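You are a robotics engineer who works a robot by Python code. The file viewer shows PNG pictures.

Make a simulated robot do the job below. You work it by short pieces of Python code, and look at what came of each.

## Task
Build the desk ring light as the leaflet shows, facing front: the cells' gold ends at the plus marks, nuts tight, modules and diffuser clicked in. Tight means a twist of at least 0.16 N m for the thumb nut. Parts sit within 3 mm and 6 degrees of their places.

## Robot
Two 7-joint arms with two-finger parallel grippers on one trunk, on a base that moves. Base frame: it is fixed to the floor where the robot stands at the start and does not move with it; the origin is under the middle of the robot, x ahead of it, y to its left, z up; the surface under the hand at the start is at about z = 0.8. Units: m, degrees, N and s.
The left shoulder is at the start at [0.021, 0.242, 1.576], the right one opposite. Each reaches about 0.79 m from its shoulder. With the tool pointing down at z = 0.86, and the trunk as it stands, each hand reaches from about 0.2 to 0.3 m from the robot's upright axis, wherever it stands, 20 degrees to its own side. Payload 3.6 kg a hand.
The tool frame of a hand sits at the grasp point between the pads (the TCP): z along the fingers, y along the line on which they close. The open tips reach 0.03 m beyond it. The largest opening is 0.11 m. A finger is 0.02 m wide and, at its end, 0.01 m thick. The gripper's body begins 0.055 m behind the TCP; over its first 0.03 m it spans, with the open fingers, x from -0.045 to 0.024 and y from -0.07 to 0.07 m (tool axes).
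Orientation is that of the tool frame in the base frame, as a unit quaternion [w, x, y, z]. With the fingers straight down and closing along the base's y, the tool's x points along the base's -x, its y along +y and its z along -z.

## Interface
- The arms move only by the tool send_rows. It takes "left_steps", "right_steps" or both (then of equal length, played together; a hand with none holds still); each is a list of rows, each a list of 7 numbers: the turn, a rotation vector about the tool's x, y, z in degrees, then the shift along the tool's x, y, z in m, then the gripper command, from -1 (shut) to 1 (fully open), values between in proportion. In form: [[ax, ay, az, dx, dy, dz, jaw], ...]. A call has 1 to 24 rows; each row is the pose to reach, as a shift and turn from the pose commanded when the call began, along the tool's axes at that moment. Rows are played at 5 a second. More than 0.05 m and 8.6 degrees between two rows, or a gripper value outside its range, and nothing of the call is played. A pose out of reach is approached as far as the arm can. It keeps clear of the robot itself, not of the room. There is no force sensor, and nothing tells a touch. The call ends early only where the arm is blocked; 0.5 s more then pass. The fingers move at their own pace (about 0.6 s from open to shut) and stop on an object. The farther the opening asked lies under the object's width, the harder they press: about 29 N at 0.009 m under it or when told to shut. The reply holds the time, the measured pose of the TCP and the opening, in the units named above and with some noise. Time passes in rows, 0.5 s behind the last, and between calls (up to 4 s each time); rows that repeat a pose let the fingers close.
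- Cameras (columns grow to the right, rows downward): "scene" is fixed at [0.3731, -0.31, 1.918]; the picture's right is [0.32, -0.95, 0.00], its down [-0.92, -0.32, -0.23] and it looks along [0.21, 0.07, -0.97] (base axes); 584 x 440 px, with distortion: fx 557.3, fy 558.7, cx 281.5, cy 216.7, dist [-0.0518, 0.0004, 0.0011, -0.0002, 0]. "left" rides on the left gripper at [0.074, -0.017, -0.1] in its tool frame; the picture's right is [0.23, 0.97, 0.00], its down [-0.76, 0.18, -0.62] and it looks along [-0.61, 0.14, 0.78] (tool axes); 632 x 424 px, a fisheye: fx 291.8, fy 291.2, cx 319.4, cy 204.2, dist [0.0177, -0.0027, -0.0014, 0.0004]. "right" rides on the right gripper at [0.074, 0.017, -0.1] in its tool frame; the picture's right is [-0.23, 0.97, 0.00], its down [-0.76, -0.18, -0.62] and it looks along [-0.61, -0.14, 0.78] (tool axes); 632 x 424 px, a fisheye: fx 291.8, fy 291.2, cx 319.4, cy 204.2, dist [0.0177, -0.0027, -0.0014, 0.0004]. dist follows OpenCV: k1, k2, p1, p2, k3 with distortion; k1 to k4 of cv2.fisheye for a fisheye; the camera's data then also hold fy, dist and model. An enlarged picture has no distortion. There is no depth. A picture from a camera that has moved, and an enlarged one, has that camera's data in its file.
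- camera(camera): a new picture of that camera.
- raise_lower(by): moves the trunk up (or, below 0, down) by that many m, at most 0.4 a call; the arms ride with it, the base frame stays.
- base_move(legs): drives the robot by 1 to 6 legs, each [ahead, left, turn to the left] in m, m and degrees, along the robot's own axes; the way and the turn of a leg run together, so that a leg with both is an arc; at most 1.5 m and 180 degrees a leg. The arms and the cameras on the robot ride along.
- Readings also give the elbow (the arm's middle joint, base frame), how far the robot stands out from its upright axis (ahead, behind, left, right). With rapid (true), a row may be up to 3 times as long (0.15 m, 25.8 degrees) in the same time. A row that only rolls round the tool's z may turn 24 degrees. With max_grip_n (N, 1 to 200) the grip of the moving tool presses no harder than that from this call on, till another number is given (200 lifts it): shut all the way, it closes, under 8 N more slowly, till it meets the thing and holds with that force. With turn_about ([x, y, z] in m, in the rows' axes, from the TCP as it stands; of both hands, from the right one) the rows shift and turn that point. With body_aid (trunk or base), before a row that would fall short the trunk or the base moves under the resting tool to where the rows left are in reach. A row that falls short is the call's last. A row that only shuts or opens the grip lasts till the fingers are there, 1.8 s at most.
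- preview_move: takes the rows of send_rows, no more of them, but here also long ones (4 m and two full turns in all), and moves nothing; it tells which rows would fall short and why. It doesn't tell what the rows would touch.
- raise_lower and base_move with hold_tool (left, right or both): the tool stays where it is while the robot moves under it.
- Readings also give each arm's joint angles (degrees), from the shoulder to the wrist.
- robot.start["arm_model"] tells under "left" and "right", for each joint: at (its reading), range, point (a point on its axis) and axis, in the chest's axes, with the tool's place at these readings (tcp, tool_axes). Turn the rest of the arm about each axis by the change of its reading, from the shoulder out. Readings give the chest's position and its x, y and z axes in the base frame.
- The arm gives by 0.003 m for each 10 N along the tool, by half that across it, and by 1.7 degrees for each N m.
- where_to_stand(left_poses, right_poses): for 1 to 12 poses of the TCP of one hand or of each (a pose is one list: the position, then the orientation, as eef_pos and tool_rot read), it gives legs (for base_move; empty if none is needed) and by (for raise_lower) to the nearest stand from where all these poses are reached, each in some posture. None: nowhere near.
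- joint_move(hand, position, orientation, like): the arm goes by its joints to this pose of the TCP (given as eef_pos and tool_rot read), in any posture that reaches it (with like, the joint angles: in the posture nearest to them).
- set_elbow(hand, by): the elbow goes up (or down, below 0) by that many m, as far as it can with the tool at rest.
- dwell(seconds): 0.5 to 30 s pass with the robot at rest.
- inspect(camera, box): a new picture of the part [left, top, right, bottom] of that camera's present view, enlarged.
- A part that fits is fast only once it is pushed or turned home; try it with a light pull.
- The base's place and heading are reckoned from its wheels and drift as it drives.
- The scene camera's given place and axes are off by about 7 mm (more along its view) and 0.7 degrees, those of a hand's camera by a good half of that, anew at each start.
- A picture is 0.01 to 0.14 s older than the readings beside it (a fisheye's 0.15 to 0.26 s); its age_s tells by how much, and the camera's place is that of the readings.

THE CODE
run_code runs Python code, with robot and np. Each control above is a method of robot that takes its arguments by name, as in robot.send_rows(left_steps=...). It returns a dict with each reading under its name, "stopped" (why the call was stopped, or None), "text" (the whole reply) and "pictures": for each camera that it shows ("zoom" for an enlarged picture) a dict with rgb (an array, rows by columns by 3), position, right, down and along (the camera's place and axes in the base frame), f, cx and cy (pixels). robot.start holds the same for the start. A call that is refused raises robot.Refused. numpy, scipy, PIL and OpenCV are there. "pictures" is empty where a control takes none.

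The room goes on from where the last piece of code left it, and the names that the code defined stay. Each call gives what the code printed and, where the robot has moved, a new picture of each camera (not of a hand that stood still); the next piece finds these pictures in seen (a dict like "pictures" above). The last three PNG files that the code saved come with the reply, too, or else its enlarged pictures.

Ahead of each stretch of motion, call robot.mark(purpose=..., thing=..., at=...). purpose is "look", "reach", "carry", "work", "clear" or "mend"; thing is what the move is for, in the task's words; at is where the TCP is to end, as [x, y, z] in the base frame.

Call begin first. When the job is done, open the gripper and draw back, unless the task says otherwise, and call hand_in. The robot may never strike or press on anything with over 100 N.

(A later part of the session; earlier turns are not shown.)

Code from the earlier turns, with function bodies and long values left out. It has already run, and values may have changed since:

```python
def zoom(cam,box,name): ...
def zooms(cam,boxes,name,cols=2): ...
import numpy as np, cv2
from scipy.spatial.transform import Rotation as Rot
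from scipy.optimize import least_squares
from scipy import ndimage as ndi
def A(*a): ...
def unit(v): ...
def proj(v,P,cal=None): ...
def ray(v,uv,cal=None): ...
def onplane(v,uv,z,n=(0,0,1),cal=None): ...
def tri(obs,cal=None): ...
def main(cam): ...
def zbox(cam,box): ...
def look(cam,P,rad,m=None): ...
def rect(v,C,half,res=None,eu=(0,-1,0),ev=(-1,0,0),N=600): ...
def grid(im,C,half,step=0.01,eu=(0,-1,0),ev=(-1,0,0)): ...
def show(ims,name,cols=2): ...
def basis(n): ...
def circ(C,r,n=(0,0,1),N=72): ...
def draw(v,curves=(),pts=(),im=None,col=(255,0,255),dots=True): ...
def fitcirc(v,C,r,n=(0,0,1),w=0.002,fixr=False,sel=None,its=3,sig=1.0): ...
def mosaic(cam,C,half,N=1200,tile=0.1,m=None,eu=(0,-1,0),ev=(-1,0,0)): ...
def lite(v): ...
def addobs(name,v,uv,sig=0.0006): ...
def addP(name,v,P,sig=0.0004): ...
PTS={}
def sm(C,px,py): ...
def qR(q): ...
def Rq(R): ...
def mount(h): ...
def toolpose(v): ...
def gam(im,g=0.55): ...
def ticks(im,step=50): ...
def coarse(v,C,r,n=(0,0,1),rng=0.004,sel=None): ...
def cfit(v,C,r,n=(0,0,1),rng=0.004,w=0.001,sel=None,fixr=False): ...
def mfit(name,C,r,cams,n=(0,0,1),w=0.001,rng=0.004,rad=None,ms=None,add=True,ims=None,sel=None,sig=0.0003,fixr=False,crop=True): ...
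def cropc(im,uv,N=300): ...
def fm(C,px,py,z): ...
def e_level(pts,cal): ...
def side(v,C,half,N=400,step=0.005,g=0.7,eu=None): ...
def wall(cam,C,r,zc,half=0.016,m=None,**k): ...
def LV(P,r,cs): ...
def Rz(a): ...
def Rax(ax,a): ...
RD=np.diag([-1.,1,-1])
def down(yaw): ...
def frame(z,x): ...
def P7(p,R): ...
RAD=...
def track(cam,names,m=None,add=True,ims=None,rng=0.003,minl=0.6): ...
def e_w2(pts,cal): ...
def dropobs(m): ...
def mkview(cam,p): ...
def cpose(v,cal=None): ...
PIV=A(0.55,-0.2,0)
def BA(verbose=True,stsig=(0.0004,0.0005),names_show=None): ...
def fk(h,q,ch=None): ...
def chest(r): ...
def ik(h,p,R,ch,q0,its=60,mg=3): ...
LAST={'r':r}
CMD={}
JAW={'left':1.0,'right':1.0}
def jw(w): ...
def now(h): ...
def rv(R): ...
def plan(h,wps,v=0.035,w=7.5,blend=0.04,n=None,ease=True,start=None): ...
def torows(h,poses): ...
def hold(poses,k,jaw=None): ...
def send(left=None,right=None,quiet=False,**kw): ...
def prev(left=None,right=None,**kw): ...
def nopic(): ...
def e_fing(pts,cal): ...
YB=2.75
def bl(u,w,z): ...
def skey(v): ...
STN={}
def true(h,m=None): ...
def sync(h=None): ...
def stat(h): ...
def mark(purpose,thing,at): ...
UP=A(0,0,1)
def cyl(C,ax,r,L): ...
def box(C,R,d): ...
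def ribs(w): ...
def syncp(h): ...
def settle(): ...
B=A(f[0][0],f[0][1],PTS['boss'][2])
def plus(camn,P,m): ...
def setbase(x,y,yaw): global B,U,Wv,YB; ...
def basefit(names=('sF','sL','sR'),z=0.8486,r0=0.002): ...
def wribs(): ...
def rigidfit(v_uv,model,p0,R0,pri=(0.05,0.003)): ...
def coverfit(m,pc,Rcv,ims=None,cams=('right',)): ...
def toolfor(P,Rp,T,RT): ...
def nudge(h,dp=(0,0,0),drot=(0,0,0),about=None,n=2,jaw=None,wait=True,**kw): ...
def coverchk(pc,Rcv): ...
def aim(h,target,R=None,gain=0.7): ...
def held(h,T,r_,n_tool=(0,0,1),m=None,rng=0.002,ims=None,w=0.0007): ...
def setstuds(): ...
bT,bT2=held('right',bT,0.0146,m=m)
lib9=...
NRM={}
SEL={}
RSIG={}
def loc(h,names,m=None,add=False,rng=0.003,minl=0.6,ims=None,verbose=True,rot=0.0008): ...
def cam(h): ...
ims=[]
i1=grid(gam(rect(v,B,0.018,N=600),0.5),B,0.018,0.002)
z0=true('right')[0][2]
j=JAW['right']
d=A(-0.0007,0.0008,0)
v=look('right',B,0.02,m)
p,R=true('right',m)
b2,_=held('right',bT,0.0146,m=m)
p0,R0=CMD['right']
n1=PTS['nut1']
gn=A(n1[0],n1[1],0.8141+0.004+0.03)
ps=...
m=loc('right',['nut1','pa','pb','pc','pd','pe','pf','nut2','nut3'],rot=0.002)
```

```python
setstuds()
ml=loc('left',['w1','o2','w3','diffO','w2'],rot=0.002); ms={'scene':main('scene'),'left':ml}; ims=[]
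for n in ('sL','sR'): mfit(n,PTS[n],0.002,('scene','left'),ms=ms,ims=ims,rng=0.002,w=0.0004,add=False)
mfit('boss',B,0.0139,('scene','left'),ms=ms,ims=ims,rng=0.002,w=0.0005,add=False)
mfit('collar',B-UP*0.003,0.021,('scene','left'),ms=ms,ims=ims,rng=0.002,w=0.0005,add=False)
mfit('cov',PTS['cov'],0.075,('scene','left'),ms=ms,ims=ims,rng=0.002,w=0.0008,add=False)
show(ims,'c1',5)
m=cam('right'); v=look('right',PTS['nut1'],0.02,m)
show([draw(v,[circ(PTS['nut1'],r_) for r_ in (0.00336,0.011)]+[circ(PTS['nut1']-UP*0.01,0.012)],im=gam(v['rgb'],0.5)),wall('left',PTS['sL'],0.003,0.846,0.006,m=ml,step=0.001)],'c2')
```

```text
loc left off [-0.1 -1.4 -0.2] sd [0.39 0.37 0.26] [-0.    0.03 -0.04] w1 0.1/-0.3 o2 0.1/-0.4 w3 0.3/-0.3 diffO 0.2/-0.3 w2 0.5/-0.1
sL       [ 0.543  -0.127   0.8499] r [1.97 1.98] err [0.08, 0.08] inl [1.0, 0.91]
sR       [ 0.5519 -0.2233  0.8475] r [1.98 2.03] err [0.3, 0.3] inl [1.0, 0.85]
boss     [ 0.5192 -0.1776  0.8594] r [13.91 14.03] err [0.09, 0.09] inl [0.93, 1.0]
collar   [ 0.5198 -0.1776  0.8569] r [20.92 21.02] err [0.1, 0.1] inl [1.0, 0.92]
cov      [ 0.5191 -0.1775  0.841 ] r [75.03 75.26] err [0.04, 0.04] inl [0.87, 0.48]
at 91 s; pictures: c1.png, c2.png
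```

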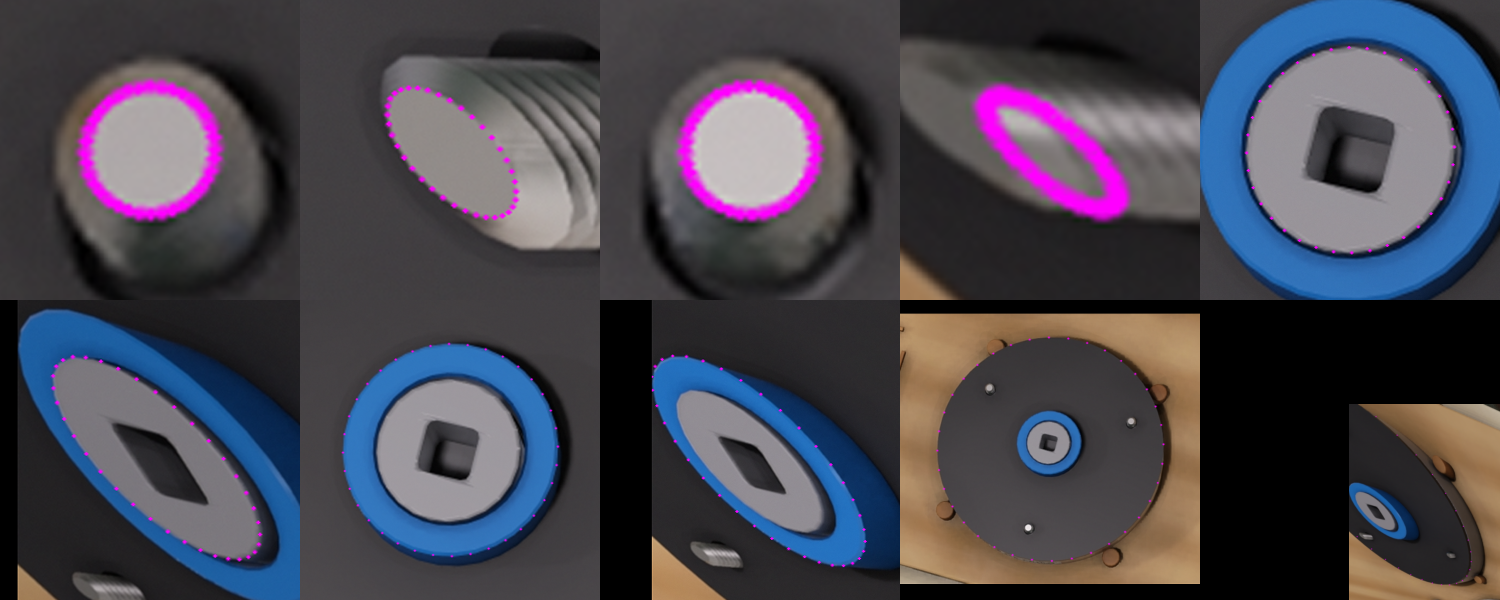

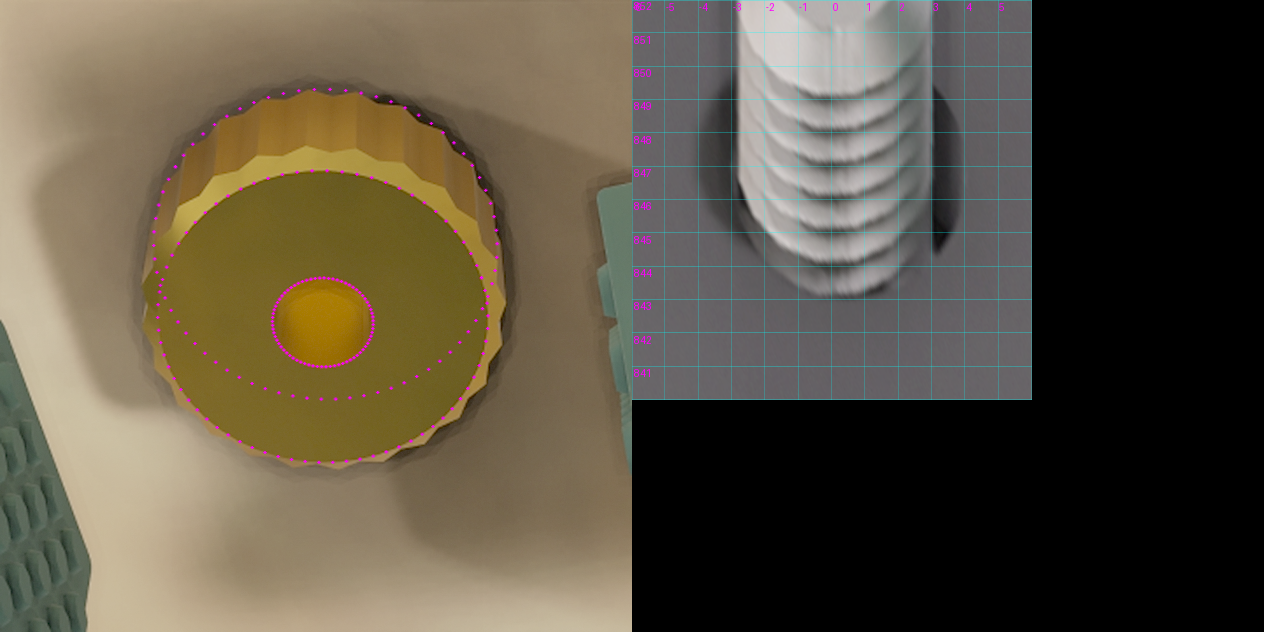

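```python
ZS=0.8499; B[2]=0.8594; basefit(z=ZS); setstuds(); PTS['cov']=A(0.519,-0.1777,0.8439); PTS['col']=A(0.5198,-0.1776,0.8569); RAD['col']=0.02095; RAD['boss']=0.01395
def picknut(n,yaw):
    g=A(PTS[n][0],PTS[n][1],0.8485); aim('right',g,gain=0.85)
    ps=plan('right',[(g,None,None)],n=3); ps=hold(ps,1,jw(0.014)); ps=hold(ps,2)
    send(right=ps,quiet=True); m=cam('right'); p,R=true('right',m); print('open',LAST['r']['right_opening'],p)
    a,b=held('right',(0,0,p[2]-0.8276),0.011,m=m); held('right',a,0.00336,m=m,w=0.0004,rng=0.001)
    return a,b
nT,nT2=picknut('nut1',230)
assert 0.02<LAST['r']['right_opening']<0.026
def carrynut(stud,yaw,nT,via=None):
    Rt=down(yaw); t=PTS[stud]+UP*(0.0134+0.003)-Rt@nT; p0,R0=CMD['right']
    mark('carry','thumb nut',t-UP*0.004)
    y0=rv(R0@RD)[2]; y0+=360*round((yaw-y0)/360)
    ps=plan('right',[(A(p0[0],p0[1],0.875),None,None,0.7),(A(p0[0],p0[1],0.91)+0.06*(t-p0)*A(1,1,0),down(y0+0.1*(yaw-y0)),None),(A(t[0],t[1],0.915),Rt,None),(t,None,None,0.5)],v=0.035,w=7.5,blend=0.012)
    r=prev(right=ps); assert 'every row' in r['text']
    send(right=ps,quiet=True); settle()
carrynut('sR',308,nT2)
ims=[]
m=loc('right',['cov','sL','sF','boss','col','w2','blue','diffO'][:6],rot=0.002,ims=ims); stat('right')
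p,R=true('right',m); a,b=held('right',nT,0.011,m=m,ims=ims); print(((p+R@b-PTS['sR'])*1000).round(2))
show(ims,'c2',4)
show([gam(look('right',PTS['sR'],0.025,m)['rgb'],0.6),gam(look('left',PTS['sR'],0.02)['rgb'],0.6)],'c1')
```

```text
base [ 0.5192 -0.1777  4.9016] 3 0.09
open 0.0226 [ 0.4807 -0.5335  0.8472]
held: in plane [ 2.05  0.27 19.56] r 10.95 inl 0.65 by radius [ 1.75  0.19 20.06]
held: in plane [ 2.16  0.31 19.56] r 3.35 inl 0.96 by radius [ 1.98  0.27 19.84]
15 rows: every row is in reach
loc right off [-0.2 -1.6  0.8] sd [0.23 0.26 0.18] [0.03 0.04 0.02] cov 2.4/-1.1 sF 0.5/-0.1 boss 1.0/-0.1 col 0.8/0.1 w2 0.7/-0.2
right t 96.9 at [ 0.552  -0.2269  0.8857] err [-0.2 -1.9 -0.7] [0.09 0.43 0.09] open 0.0226 q [83.9, 11.3, -66.8, 106.7, 134.8, -148.4, -159.8] elb [0.5159, -0.4936, 0.9717]
held: in plane [ 2.28  0.3  19.56] r 10.90 inl 0.67 by radius [ 1.62  0.13 20.65]
[-0.35 -1.98 15.17]
at 97 s; pictures: scene, right, c2.png, c1.png
```

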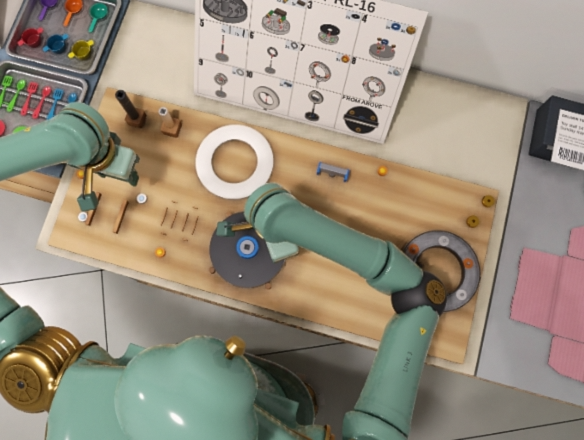

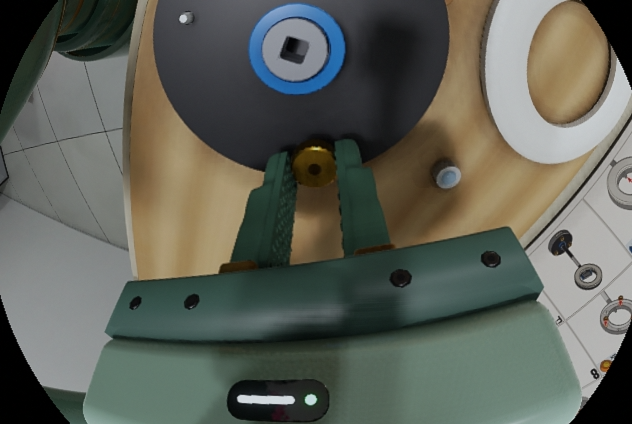

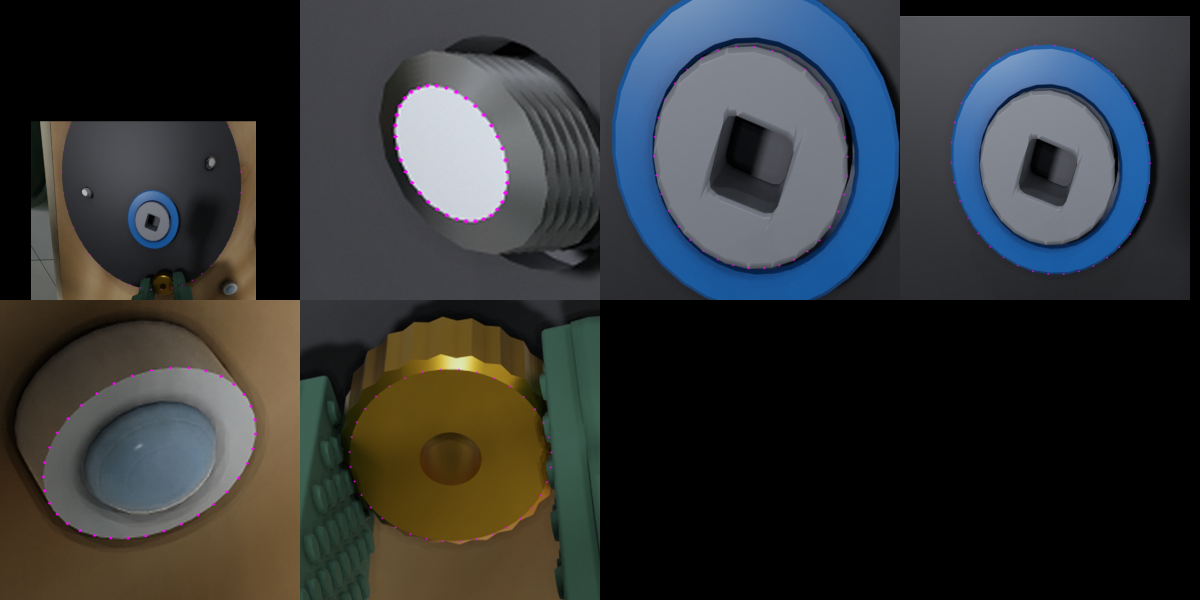

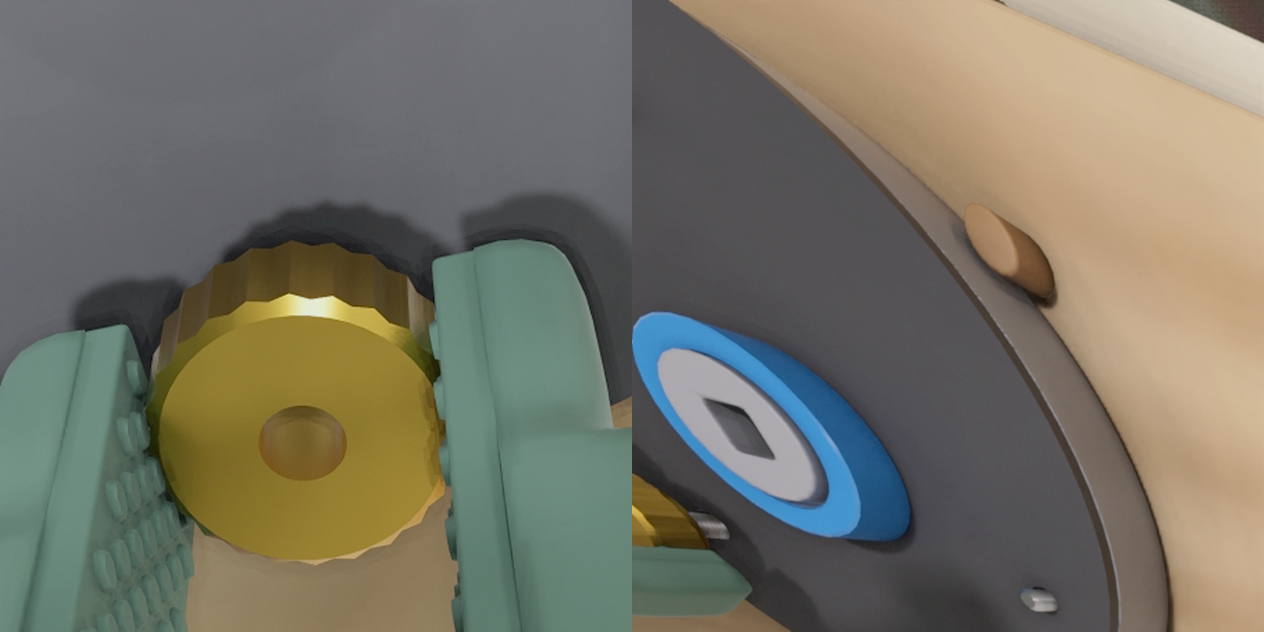

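```python
def fixR(h,e): CMD[h]=(CMD[h][0],Rot.from_rotvec(A(e),degrees=True).as_matrix()@CMD[h][1])
fixR('right',(-0.03,0.39,0.1))
nT=A(0.0019,0.0002,0.0201)
p,R=true('right',m); e=p+R@nT-PTS['sR']; print(e)
p0,R0=CMD['right']; j=JAW['right']; Rn=down(308); d=A(-e[0],-e[1],0)*0.85
dz=-(e[2]-0.0134)-0.0018
ps=[(p0+d+UP*dz*0.25,Rn,j),(p0+d+UP*dz*0.6,Rn,j),(p0+d+UP*dz,Rn,j)]
send(right=ps,quiet=True); settle()
LM=['cov','sL','sF','sR','boss','col','w2','blue_','diffO','w1','o1']
def nutchk(stud,quiet=False):
    m=loc('right',[n for n in LM if n in PTS and n!=stud],rot=0.002,verbose=not quiet); p,R=true('right',m)
    P=p+R@nT; v=look('right',P,0.016,m); f=cfit(v,P,0.00336,n=R[:,2],rng=0.003,w=0.0004); o=cpose(v)[0]
    a=R.T@(f[0]-p); d=unit(f[0]-o); s=PTS[stud]
    # height of the nut's top if it is on the stud's axis
    k=((s-o)[:2]@d[:2])/(d[:2]@d[:2]); X=o+k*d
    print('nut in tool',(a*1000).round(2),'inl %.2f'%f[2],'nut-stud',((f[0]-s)*1000).round(2),'top if on axis %.4f'%X[2],'side',(np.linalg.norm((X-s)[:2])*1000).round(2),'tcp-cmd',((p-CMD['right'][0])*1000).round(1),'q7',LAST['r']['right_joint angles'][6],'tilt',rv(R@CMD['right'][1].T).round(2))
    return m,v,X
m,v,X=nutchk('sR')
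show([gam(v['rgb'],0.6)],'c1')
```

```text
[-0.0005 -0.0017  0.0157]
loc right off [ 0.3 -1.6 -0.1] sd [0.2  0.23 0.15] [0.04 0.05 0.02] cov 2.1/-0.7 sF 1.0/-0.1 boss 1.1/0.1 col 0.8/0.5 w2 1.2/-0.2 diffO 0.3/-1.4
nut in tool [ 2.42  0.27 20.1 ] inl 1.00 nut-stud [-0.19  0.18 11.91] top if on axis 0.8614 side 0.1 tcp-cmd [-0.3 -1.8 -0.3] q7 -159.8 tilt [-0.24 -0.17  0.02]
at 98 s; pictures: scene, right, c1.png
```

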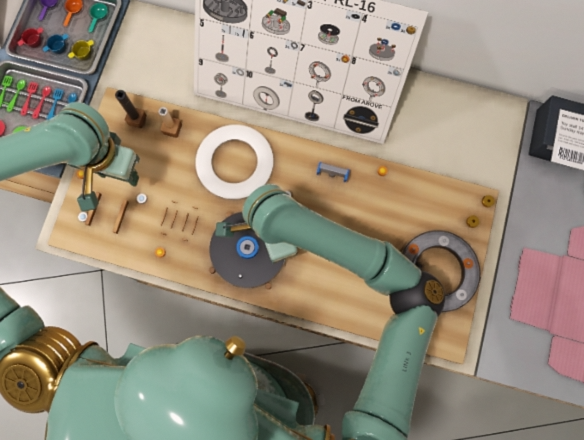

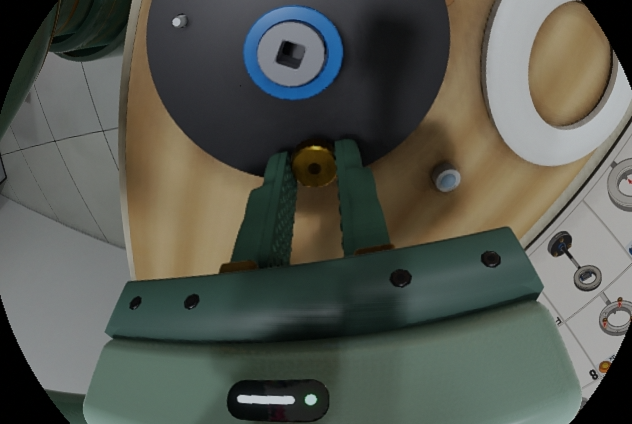

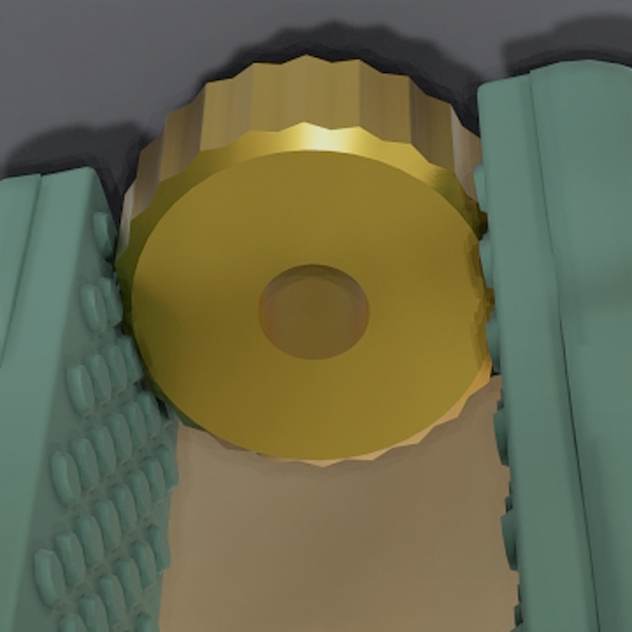

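```python
def turn(h,ang,T,dz=0.0,dz0=0.0,jaw=None,step=23.0,shift=(0,0,0)):
    """poses for a clockwise turn (seen from above) about the upright through the tool point T"""
    p0,R0=CMD[h]; ax=p0+R0@T; n=int(np.ceil(abs(ang)/step))+1; u=np.r_[0.5,np.ones(n-2),0.5]; u=np.cumsum(u)/u.sum(); out=[]
    for i,s in enumerate(u):
        R=Rz(-ang*s)@R0; out.append((ax+A(shift)*s-R@T+UP*(dz*s+dz0*min(1,(i+1)/2)),R,JAW[h] if jaw is None else jaw))
    return out
def sendturn(ps,**k):
    # rows are given from the call's first pose, so a long turn is written as one growing rotation vector
    p0,R0=CMD['right']; rows=torows('right',ps); last=0
    for r_ in rows:
        v=A(r_[:3]); a=np.linalg.norm(v)
        if a>1e-9:
            ax=v/a*np.sign(v[2] if abs(v[2])>1e-9 else 1); a=v@ax; a+=360*round((last-a)/360); last=a; r_[:3]=[float(x) for x in ax*a]
    r=robot.send_rows(right_steps=rows,rapid=True,**k); LAST['r']=r; CMD['right']=ps[-1][:2]; JAW['right']=ps[-1][2]
    notes=[l for l in r['text'].split('\n') if not l.startswith(('t:','left_','right_','trunk travel','robot x','stands out','chest ','left joints allow','right joints allow'))]
    if r['stopped'] or notes: print('!!',r['stopped'],notes); print(r['text']); raise RuntimeError('stopped')
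nT=A(0.0022,0.00025,0.0203)
mark('work','thumb nut',true('right')[0]-UP*0.002)
ps=turn('right',315,nT,dz=-0.0009,dz0=-0.0012,jaw=jw(0.0178))
sendturn(ps); settle()
m,v,X=nutchk('sR'); print(LAST['r']['right_joint angles'],LAST['r']['right_opening'])
show([gam(v['rgb'],0.6)],'c1')
```

```text
loc right off [-0.9 -1.6  1.1] sd [0.2  0.24 0.19] [ 0.02 -0.08  0.04] cov 1.9/-1.0 sL 2.3/-0.2 boss 1.2/0.2 col 1.2/0.3 diffO 1.2/-0.0
nut in tool [ 1.54  0.19 20.3 ] inl 1.00 nut-stud [ 0.74  0.07 10.07] top if on axis 0.8610 side 0.35 tcp-cmd [-0.1 -1.7  0.1] q7 112.9 tilt [ 0.12  0.03 -0.09]
[130.9, 8.4, -118.0, 105.8, 131.2, -72.9, 112.9] 0.0228
at 102 s; pictures: scene, right, c1.png
```

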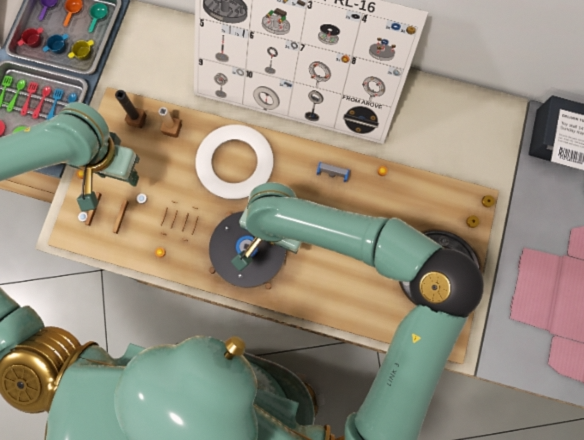

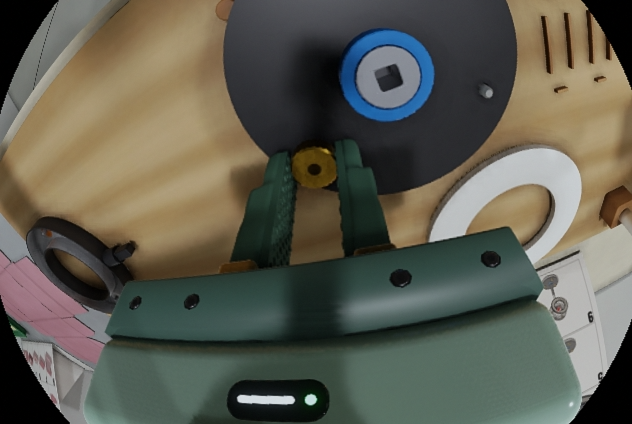

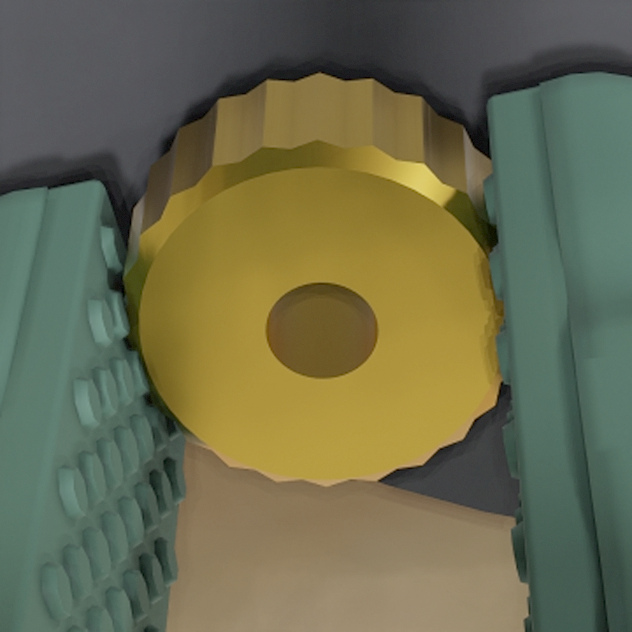

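```python
def stroke(stud,ztop,err,ang=330,grip=0.0178,fwd=None):
    """let go, wind back, grip on the stud's axis, turn"""
    global nT
    p0,R0=CMD['right']; tgt=A(PTS[stud][0],PTS[stud][1],ztop+0.0205)-A(err)
    mark('work','thumb nut',tgt+A(err))
    ps=[(p0,R0,jw(0.032))]*2; JAW['right']=jw(0.032)
    ps+=turn('right',-ang,A(0,0,0),shift=tgt-p0); ps=hold(ps,1); ps=hold(ps,1,jw(grip))
    sendturn(ps); nT=A(0,0,0.0205); a=fwd or ang
    sendturn(turn('right',a,A(0,0,0),dz=-0.001*a/360)); settle()
    m,v,X=nutchk(stud); print(LAST['r']['right_joint angles'],LAST['r']['right_opening']); return m,v,X
m,v,X=stroke('sR',0.8607,(-0.0002,-0.00175,-0.0003),ang=315,fwd=330)
basefit(z=ZS)
show([gam(v['rgb'],0.6)],'c1')
```

```text
loc right off [ 0.1 -3.3  0.4] sd [0.17 0.23 0.21] [0.08 0.07 0.28] cov 1.1/-2.6 sL 2.1/-0.3 boss 0.5/2.6 col 1.0/-0.2 w2 1.9/-0.3 diffO 1.5/0.8
nut in tool [ 0.43  0.45 20.5 ] inl 1.00 nut-stud [ 0.85 -0.32  8.18] top if on axis 0.8594 side 0.25 tcp-cmd [ 0.8 -2.7 -2. ] q7 126.4 tilt [ 0.15 -0.1   0.08]
[133.5, 7.1, -120.6, 106.6, 131.9, -69.1, 126.4] 0.0229
base [ 0.5193 -0.1767  4.5556] 2 0.05
at 111 s; pictures: scene, right, c1.png
```

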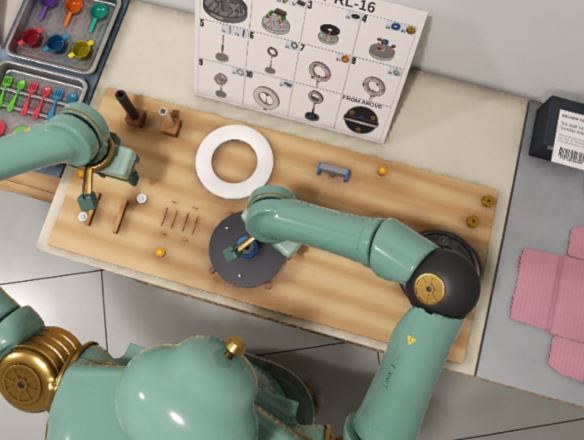

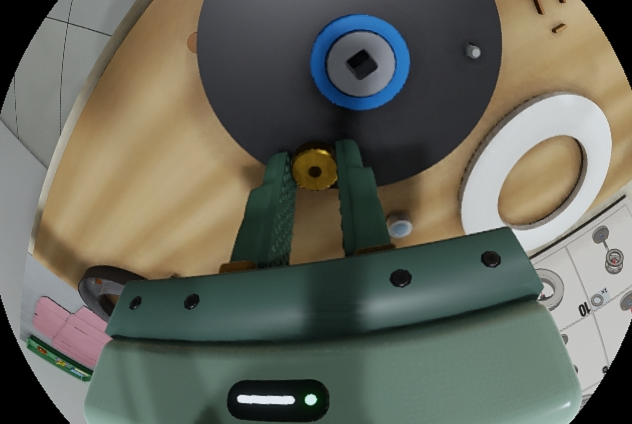

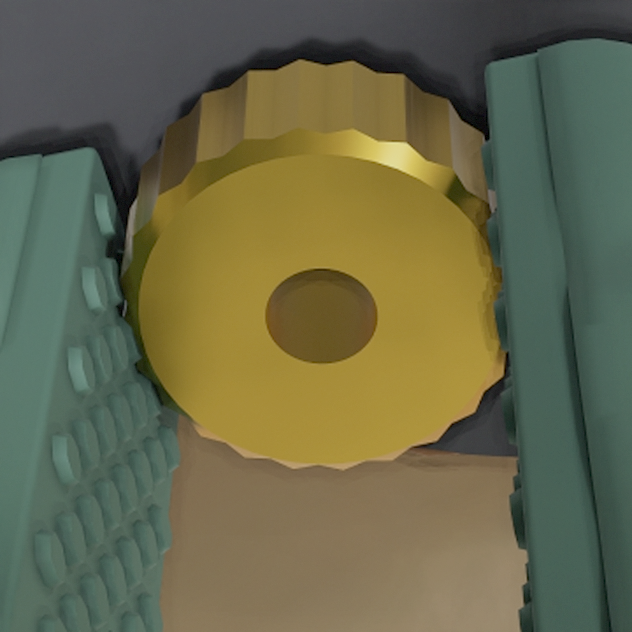

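```python
LOCAL={'cov':A(-0.0002,0,0.8439),'col':A(0.0006,0.0,0.8569)}
def updbase():
    basefit(z=ZS,names=FREE); setstuds()
    for n,q in LOCAL.items(): PTS[n]=bl(*q)
FREE=['sF','sL']
def knurl(m=None,plot=False):
    m=m or cam('right'); p,R=true('right',m); P=p+R@nT; v=look('right',P,0.016,m); f=cfit(v,P,0.00336,n=R[:,2],rng=0.003,w=0.0004)
    th=np.radians(np.linspace(-50,50,201)); E=np.cos(th)[:,None]*R[:,0]+np.sin(th)[:,None]*R[:,1]; s=np.linspace(0.0105,0.0135,61)
    Pp=f[0]+R[:,2]*0.0102+E[:,None,:]*s[None,:,None]; uv=proj(v,Pp); im=cv2.GaussianBlur(v['rgb'].astype(np.float32),(0,0),1); g=im[...,0]-im[...,2]
    Sx=ndi.map_coordinates(g,[uv[...,1],uv[...,0]],order=1); Sx=Sx/np.maximum(Sx[:,:8].mean(1,keepdims=True),1); rr=(Sx>0.4).sum(1)*0.05
    rr=rr-np.polyval(np.polyfit(th,rr,3),th); z={k:(rr*np.exp(1j*k*th)).mean() for k in range(16,31)}; kb=max(z,key=lambda k:abs(z[k]))
    return kb,round(float(np.degrees(np.angle(z[NK]))/NK),1),round(abs(z[NK]),3)
NK=22; print(knurl())
def stroke(stud,ztop,err,ang=330,grip=0.0178,fwd=None):
    global nT
    p0,R0=CMD['right']; tgt=A(PTS[stud][0],PTS[stud][1],ztop+0.0205)-A(err)
    mark('work','thumb nut',tgt+A(err))
    ps=[(p0,R0,jw(0.032))]*2; JAW['right']=jw(0.032)
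    ps+=turn('right',-ang,A(0,0,0),shift=tgt-p0); ps=hold(ps,1); ps=hold(ps,2,jw(grip))
    sendturn(ps); nT=A(0,0,0.0205); a=fwd or ang; k0=knurl(); q0=LAST['r']['right_joint angles']
    sendturn(turn('right',a,A(0,0,0),dz=-0.001*a/360)); settle(); updbase()
    m,v,X=nutchk(stud); print('knurl',k0,knurl(m),q0,LAST['r']['right_joint angles'],LAST['r']['right_opening']); return m,v,X
updbase(); m,v,X=nutchk('sR')
nopic()
```

```text
(24, 8.2, np.float64(0.073))
base [ 0.5193 -0.1767  4.5537] 2 0.05
loc right off [ 0.2 -2.1  0.4] sd [0.16 0.22 0.21] [0.   0.09 0.03] cov 0.5/-2.3 sL 1.2/-0.3 boss 0.3/2.7 col 1.2/-0.1 w2 2.0/-0.3 diffO 1.4/1.0
nut in tool [ 0.48 -0.02 20.5 ] inl 1.00 nut-stud [ 0.93 -0.29  8.22] top if on axis 0.8596 side 0.33 tcp-cmd [ 0.9 -1.5 -2. ] q7 126.4 tilt [ 0.08 -0.07 -0.17]
at 111 s; pictures: x.png
```

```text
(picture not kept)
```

```python
NK=24; ims=[]
z=0.8596
for i in range(2):
    m,v,X=stroke('sR',z,(0.0005,-0.0015,-0.0015)); z=max(0.8572,z-0.0009); ims.append(gam(v['rgb'],0.6))
show(ims,'c1')
```

```text
base [ 0.5194 -0.1763  4.4219] 2 0.05
loc right off [-0.1 -1.1  1.3] sd [0.16 0.22 0.19] [ 0.01  0.07 -0.04] cov 0.8/-2.0 sL 1.9/-0.2 boss 0.3/3.1 col 1.3/0.2 w2 1.6/-0.1 diffO 1.2/-0.1
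nut in tool [-0.15  0.1  20.5 ] inl 1.00 nut-stud [0.29 0.1  8.54] top if on axis 0.8587 side 0.25 tcp-cmd [ 0.7 -1.  -1.7] q7 125.7 tilt [-0.12  0.01 -0.26]
knurl (24, 6.8, np.float64(0.095)) (24, 0.0, np.float64(0.087)) [83.3, 10.4, -66.8, 106.6, 134.2, -149.2, -158.5] [134.6, 6.3, -121.5, 106.5, 132.9, -68.1, 125.7] 0.0226
base [ 0.5193 -0.1763  4.3481] 2 0.06
loc right off [-0.1 -1.8  1.2] sd [0.17 0.22 0.19] [ 0.01  0.15 -0.01] cov 0.6/-1.4 sL 1.9/-0.2 boss 0.5/3.1 col 1.2/0.2 w2 1.8/-0.2 diffO 1.0/-0.8
nut in tool [ 0.07  0.07 20.5 ] inl 1.00 nut-stud [0.31 0.06 7.73] top if on axis 0.8580 side 0.24 tcp-cmd [ 0.7 -1.6 -1.7] q7 126.0 tilt [-0.12  0.11 -0.23]
knurl (23, 0.3, np.float64(0.089)) (24, -0.5, np.float64(0.089)) [84.0, 10.7, -67.8, 106.7, 133.1, -147.3, -159.9] [134.0, 6.5, -121.1, 106.5, 132.6, -68.6, 126.0] 0.0226
at 128 s; pictures: scene, c1.png
```

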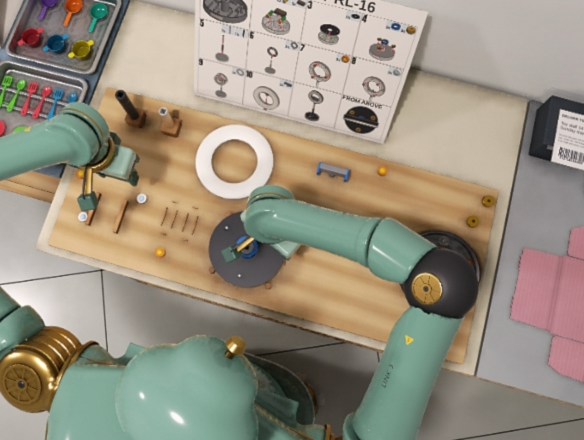

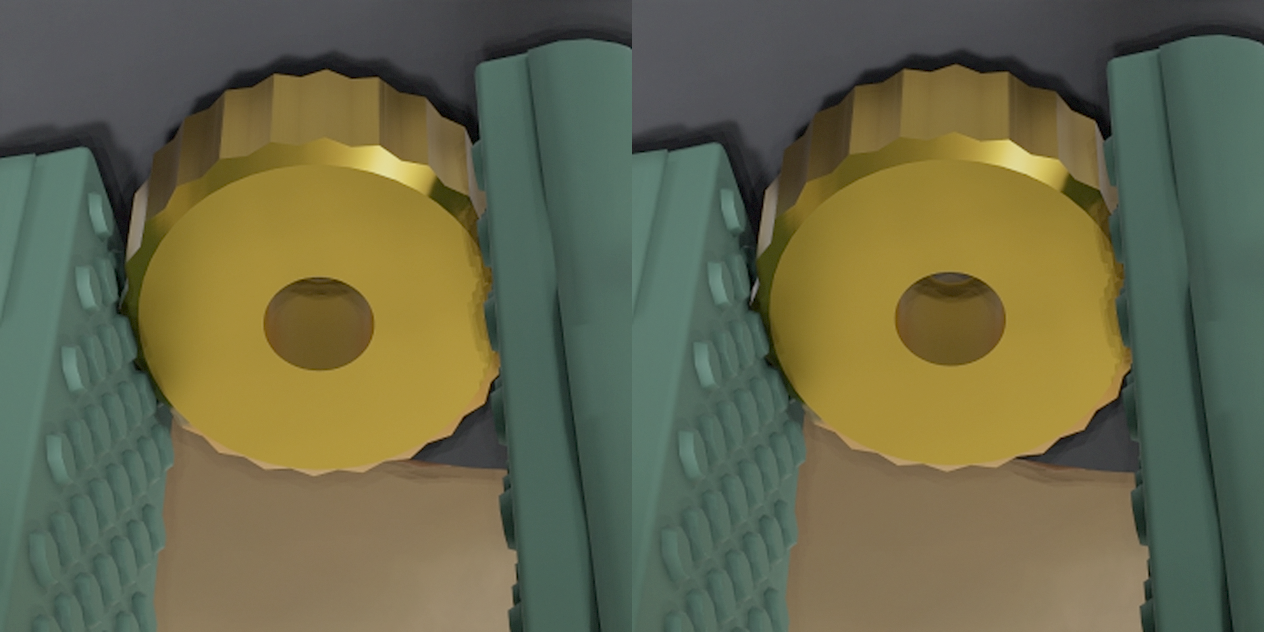

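```python
m,v,X=stroke('sR',0.8580,(0.0005,-0.0015,-0.0015)); ims=[ims[-1],gam(v['rgb'],0.6)]
show(ims,'c1')
```

```text
basefit: too few 0
no landmarks
nut in tool [-0.32  0.05 20.5 ] inl 0.30 nut-stud [ 2.28 -2.3   5.27] top if on axis 0.8600 side 0.44 tcp-cmd [ 2.3 -3.5 -3.4] q7 126.0 tilt [-0.64 -0.52 -0.32]
knurl (23, -0.4, np.float64(0.084)) (16, 5.7, np.float64(0.01)) [83.6, 10.7, -67.6, 106.7, 133.1, -147.6, -160.0] [134.9, 6.4, -121.7, 106.8, 132.6, -68.4, 126.0] 0.021
at 137 s; pictures: scene, right, c1.png
```

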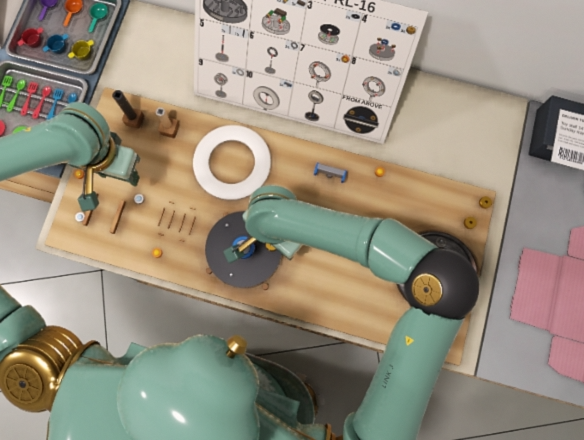

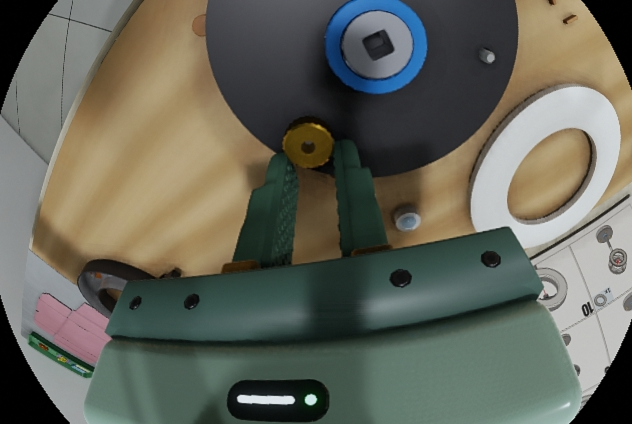

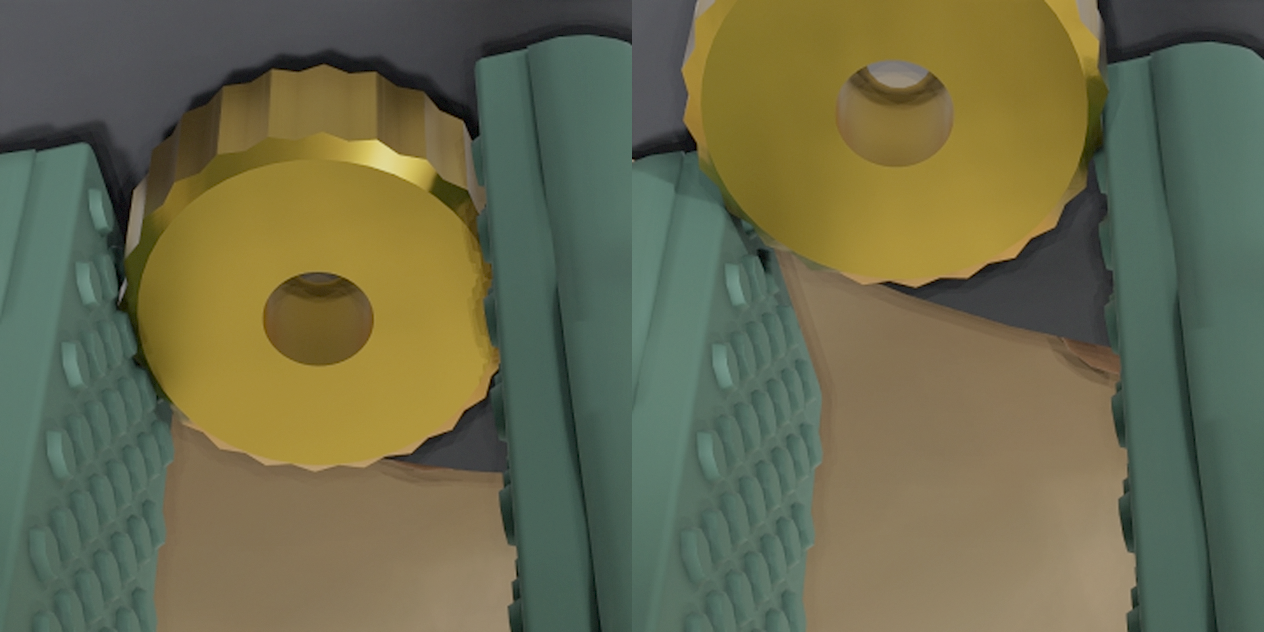

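```python
print(LAST['r']['text'])
S=main('scene'); ml=cam('left'); m=cam('right')
show([gam(look('scene',B,0.1,S)['rgb'],0.7),gam(look('left',B+A(0,0.03,-0.02),0.08,ml)['rgb'],0.6),gam(look('right',PTS['sR'],0.05,m)['rgb'],0.6),ml['rgb']],'c1')
for n in ['o1','o2','o3','w1','w2','nut2','nut3','diffO']:
    f=cfit(look('scene',PTS[n],RAD[n]+0.015,S),PTS[n],RAD[n],rng=0.011); print(n,((f[0]-PTS[n])*1000).round(1),round(f[2],2))
```

```text
t: 137.2
left_eef_pos: [0.5602, 0.0812, 0.9595]
left_tool_rot: [0.001, -0.024, 1.0, 0.003]
left_opening: 0.0502
left_joint angles: [129.3, 65.5, -102.5, 120.3, 140.5, -114.2, 94.8]
left_elbow: [0.3662, 0.298, 1.1258]
right_eef_pos: [0.5531, -0.2257, 0.8767]
right_tool_rot: [0.005, 0.194, 0.981, -0.005]
right_opening: 0.021
right_joint angles: [134.9, 6.4, -121.7, 106.8, 132.6, -68.4, 126.0]
right_elbow: [0.5024, -0.468, 1.2096]
trunk travel left (down, up): [-0.189, 0.574]
robot x, y, heading: [0.1055, -0.2135, -0.2]
stands out: [0.506, 0.306, 0.582, 0.321]
chest position: [0.2033, -0.2168, 1.0743]
chest axes: [[0.9639, -0.0031, -0.2664], [0.0034, 1.0, 0.0007], [0.2664, -0.0016, 0.9639]]
o1 [-2.6  5.3  0. ] 0.96
o2 [-1.9  5.   0. ] 0.92
o3 [-3.7  4.4  0. ] 0.97
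w1 [-2.4  5.1  0. ] 0.98
w2 [ 1.5 -3.6  0. ] 0.3
nut2 [-4.1  4.6  0. ] 1.0
nut3 [-4.1  4.4  0. ] 1.0
diffO [-2.7  4.9  0. ] 0.98
at 137 s; pictures: c1.png
```

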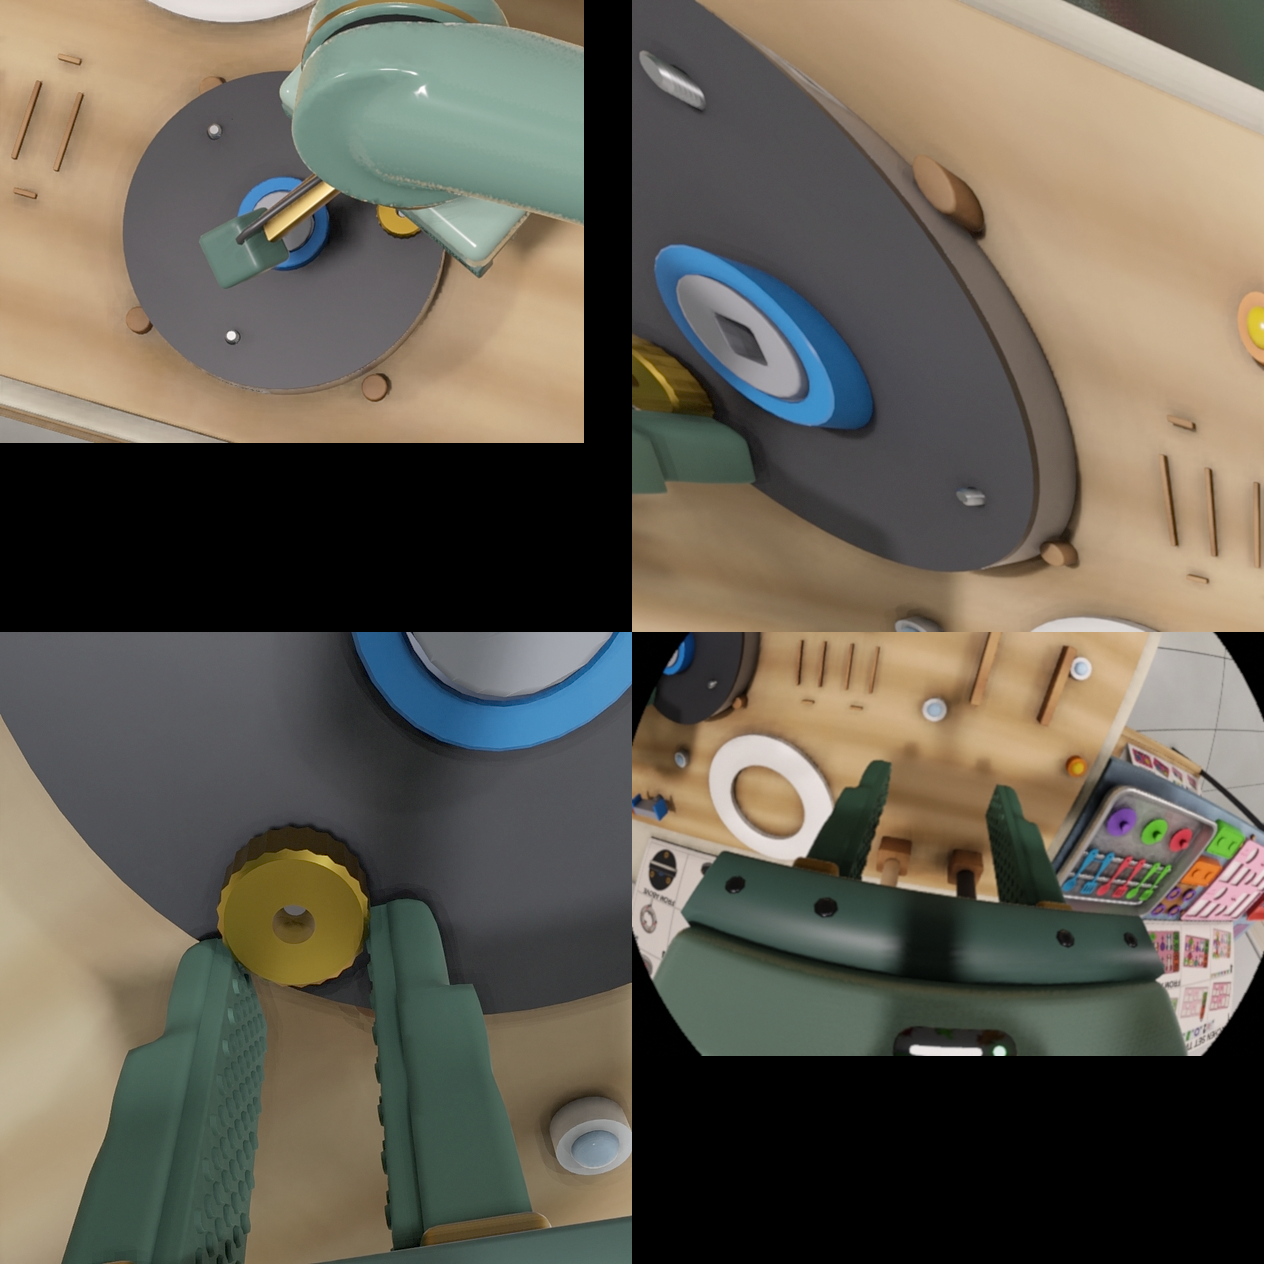

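```python
BOARD=['o1','o2','o3','w1','w2','w3','nut2','nut3','diffO','silv','pa','pb','pc','pd','pe','pf']
def reboard(names,rng=0.011):
    S=main('scene'); a=[];b=[];got={}
    for n in names:
        f=cfit(look('scene',PTS[n],RAD[n]+rng+0.004,S),PTS[n],RAD[n],rng=rng)
        if f[2]>0.85: a.append(PTS[n][:2]); b.append(f[0][:2]); got[n]=f[0]
    a=np.array(a);b=np.array(b); fn=lambda x,q:(q-PIV[:2])@Rz(x[2])[:2,:2].T+PIV[:2]+x[:2]
    o=least_squares(lambda x:(fn(x,a)-b).ravel(),np.zeros(3),x_scale=[1e-3,1e-3,.1],loss='soft_l1',f_scale=2e-4); print('board',o.x,list(got),(o.fun*1000).round(1))
    for n in BOARD:
        if n in PTS: PTS[n]=got[n] if n in got else np.r_[fn(o.x,PTS[n][:2]),PTS[n][2]]
    return o.x
xb=reboard(['o1','o2','o3','w1','w3','nut2','nut3','diffO','silv','pa','pb','pc','pd'])
for n in ('blue','nut1'): PTS.pop(n,None)
ml=loc('left',['w1','o2','w3','diffO','w2'],rot=0.002); ms={'scene':S,'left':ml}; ims=[]
vs=look('scene',B,0.1,S); vl=look('left',B+A(0,0.03,-0.02),0.08,ml)
print('sF',tri([(vs,(232,337)),(vl,(651-632,66))]),'sL',tri([(vs,(214,130)),(vl,(964-632,497))]))
print('boss',mfit('boss',B+A(-0.002,0.007,0.002),0.0139,('left','right'),ms={'left':ml,'right':m},rng=0.005,add=False,ims=ims))
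show(ims,'c1')
```

```text
board [-0.003   0.005  -0.1506] ['o1', 'o2', 'o3', 'w1', 'w3', 'nut2', 'nut3', 'diffO', 'silv', 'pb'] [ 0.1 -0.  -0.1  0.   0.1  0.   0.1 -0.  -0.  -0.  -0.   0.  -0.   0.  -0.  -0.2 -0.1 -0.  -0.1  0.1]
loc left off [-0.1 -0.1  0.9] sd [0.39 0.37 0.25] [0.04 0.03 0.04] w1 0.3/-0.4 o2 0.3/-0.4 w3 0.3/-0.5 diffO 0.3/-0.3 w2 0.1/-0.2
sF (array([ 0.4602, -0.1651,  0.8487]), [0.07, 0.07]) sL (array([ 0.5488, -0.1245,  0.8488]), [0.04, 0.04])
boss     [ 0.5161 -0.1686  0.8601] r [13.93 14.02] err [0.2, 0.2] inl [1.0, 0.55]
boss (array([ 0.5161, -0.1686,  0.8601]), 0.013976726955169314)
at 137 s; pictures: c1.png
```

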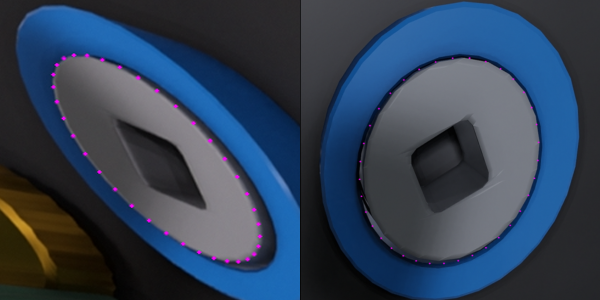

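```python
mark('mend','thumb nut',true('right')[0])
p0,R0=CMD['right']
send(right=[(p0,R0,jw(0.026)),(p0,R0,jw(0.032)),(p0,R0,jw(0.036))],quiet=True); settle()
xb=reboard(['o1','o2','o3','w1','w3','nut2','nut3','diffO','silv'],rng=0.003)
setbase(0.516,-0.171,-5.4); 
def basefit(names=('sF','sL','sR'),z=0.8499,r0=0.002,rng=0.003):
    S=main('scene'); ob=[]
    for n,a in (('sF',180),('sL',60),('sR',-60)):
        if n in names: zz,rr=z,r0
        elif n in NUTZ: zz,rr=NUTZ[n],0.00336
        else: continue
        P=bl(0.056*np.cos(np.radians(a)),0.056*np.sin(np.radians(a)),zz)
        f=cfit(look('scene',P,0.008+rng,S),P,rr,rng=rng,w=0.0005)
        if f[2]>0.8 and abs(f[1]-rr)<0.0002: ob.append((a,f[0]))
    if len(ob)<2: print('basefit: too few',len(ob)); return False
    o=least_squares(lambda x: np.concatenate([(x[:2]+0.056*A(np.cos(np.radians(a+x[2])),np.sin(np.radians(a+x[2])))-p[:2]) for a,p in ob]),[B[0],B[1],YB],x_scale=[1e-3,1e-3,1])
    setbase(*o.x); print('base',o.x,len(ob),(abs(o.fun).max()*1000).round(2)); return True
NUTZ={}
basefit(FREE,rng=0.004); updbase()
ims=[]; m=loc('right',['cov','sL','boss','col','w2','diffO'],rot=0.002,rng=0.005,ims=ims); stat('right')
P=PTS['sR'].copy(); P[2]=0.8572; v=look('right',P,0.016,m); f=cfit(v,P,0.00336,rng=0.003,w=0.0004); print(f,P)
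show([gam(v['rgb'],0.6),gam(look('left',B+A(0,0.03,-0.02),0.08)['rgb'],0.6)],'c1'); show(ims,'c2',6)
```

```text
board [ 0.      0.0001 -0.0023] ['o1', 'o2', 'o3', 'w1', 'w3', 'nut2', 'nut3', 'diffO', 'silv'] [ 0.   0.  -0.   0.  -0.  -0.   0.   0.   0.   0.   0.  -0.   0.  -0.  -0.   0.1 -0.  -0. ]
base [ 0.5164 -0.1699 -5.1051] 2 0.06
base [ 0.5164 -0.1699 -5.1221] 2 0.07
loc right off [-0.2 -0.8  0.3] sd [0.18 0.23 0.22] [-0.01  0.03  0.16] cov 0.5/-1.9 sL 0.7/-0.2 boss 0.9/0.2 col 1.1/-0.0 diffO 1.0/2.5
right t 138.8 at [ 0.5513 -0.2231  0.8779] err [ 0.9 -2.  -1.2] [-0.03 -0.1   0.12] open 0.0361 q [134.6, 6.6, -121.3, 106.7, 132.7, -68.2, 125.6] elb [0.4994, -0.4684, 1.2087]
(array([ 0.5402, -0.2207,  0.8572]), np.float64(0.00339538545540043), np.float64(1.0), 0.007126084628817085) [ 0.54   -0.2207  0.8572]
at 139 s; pictures: scene, right, c1.png, c2.png
```

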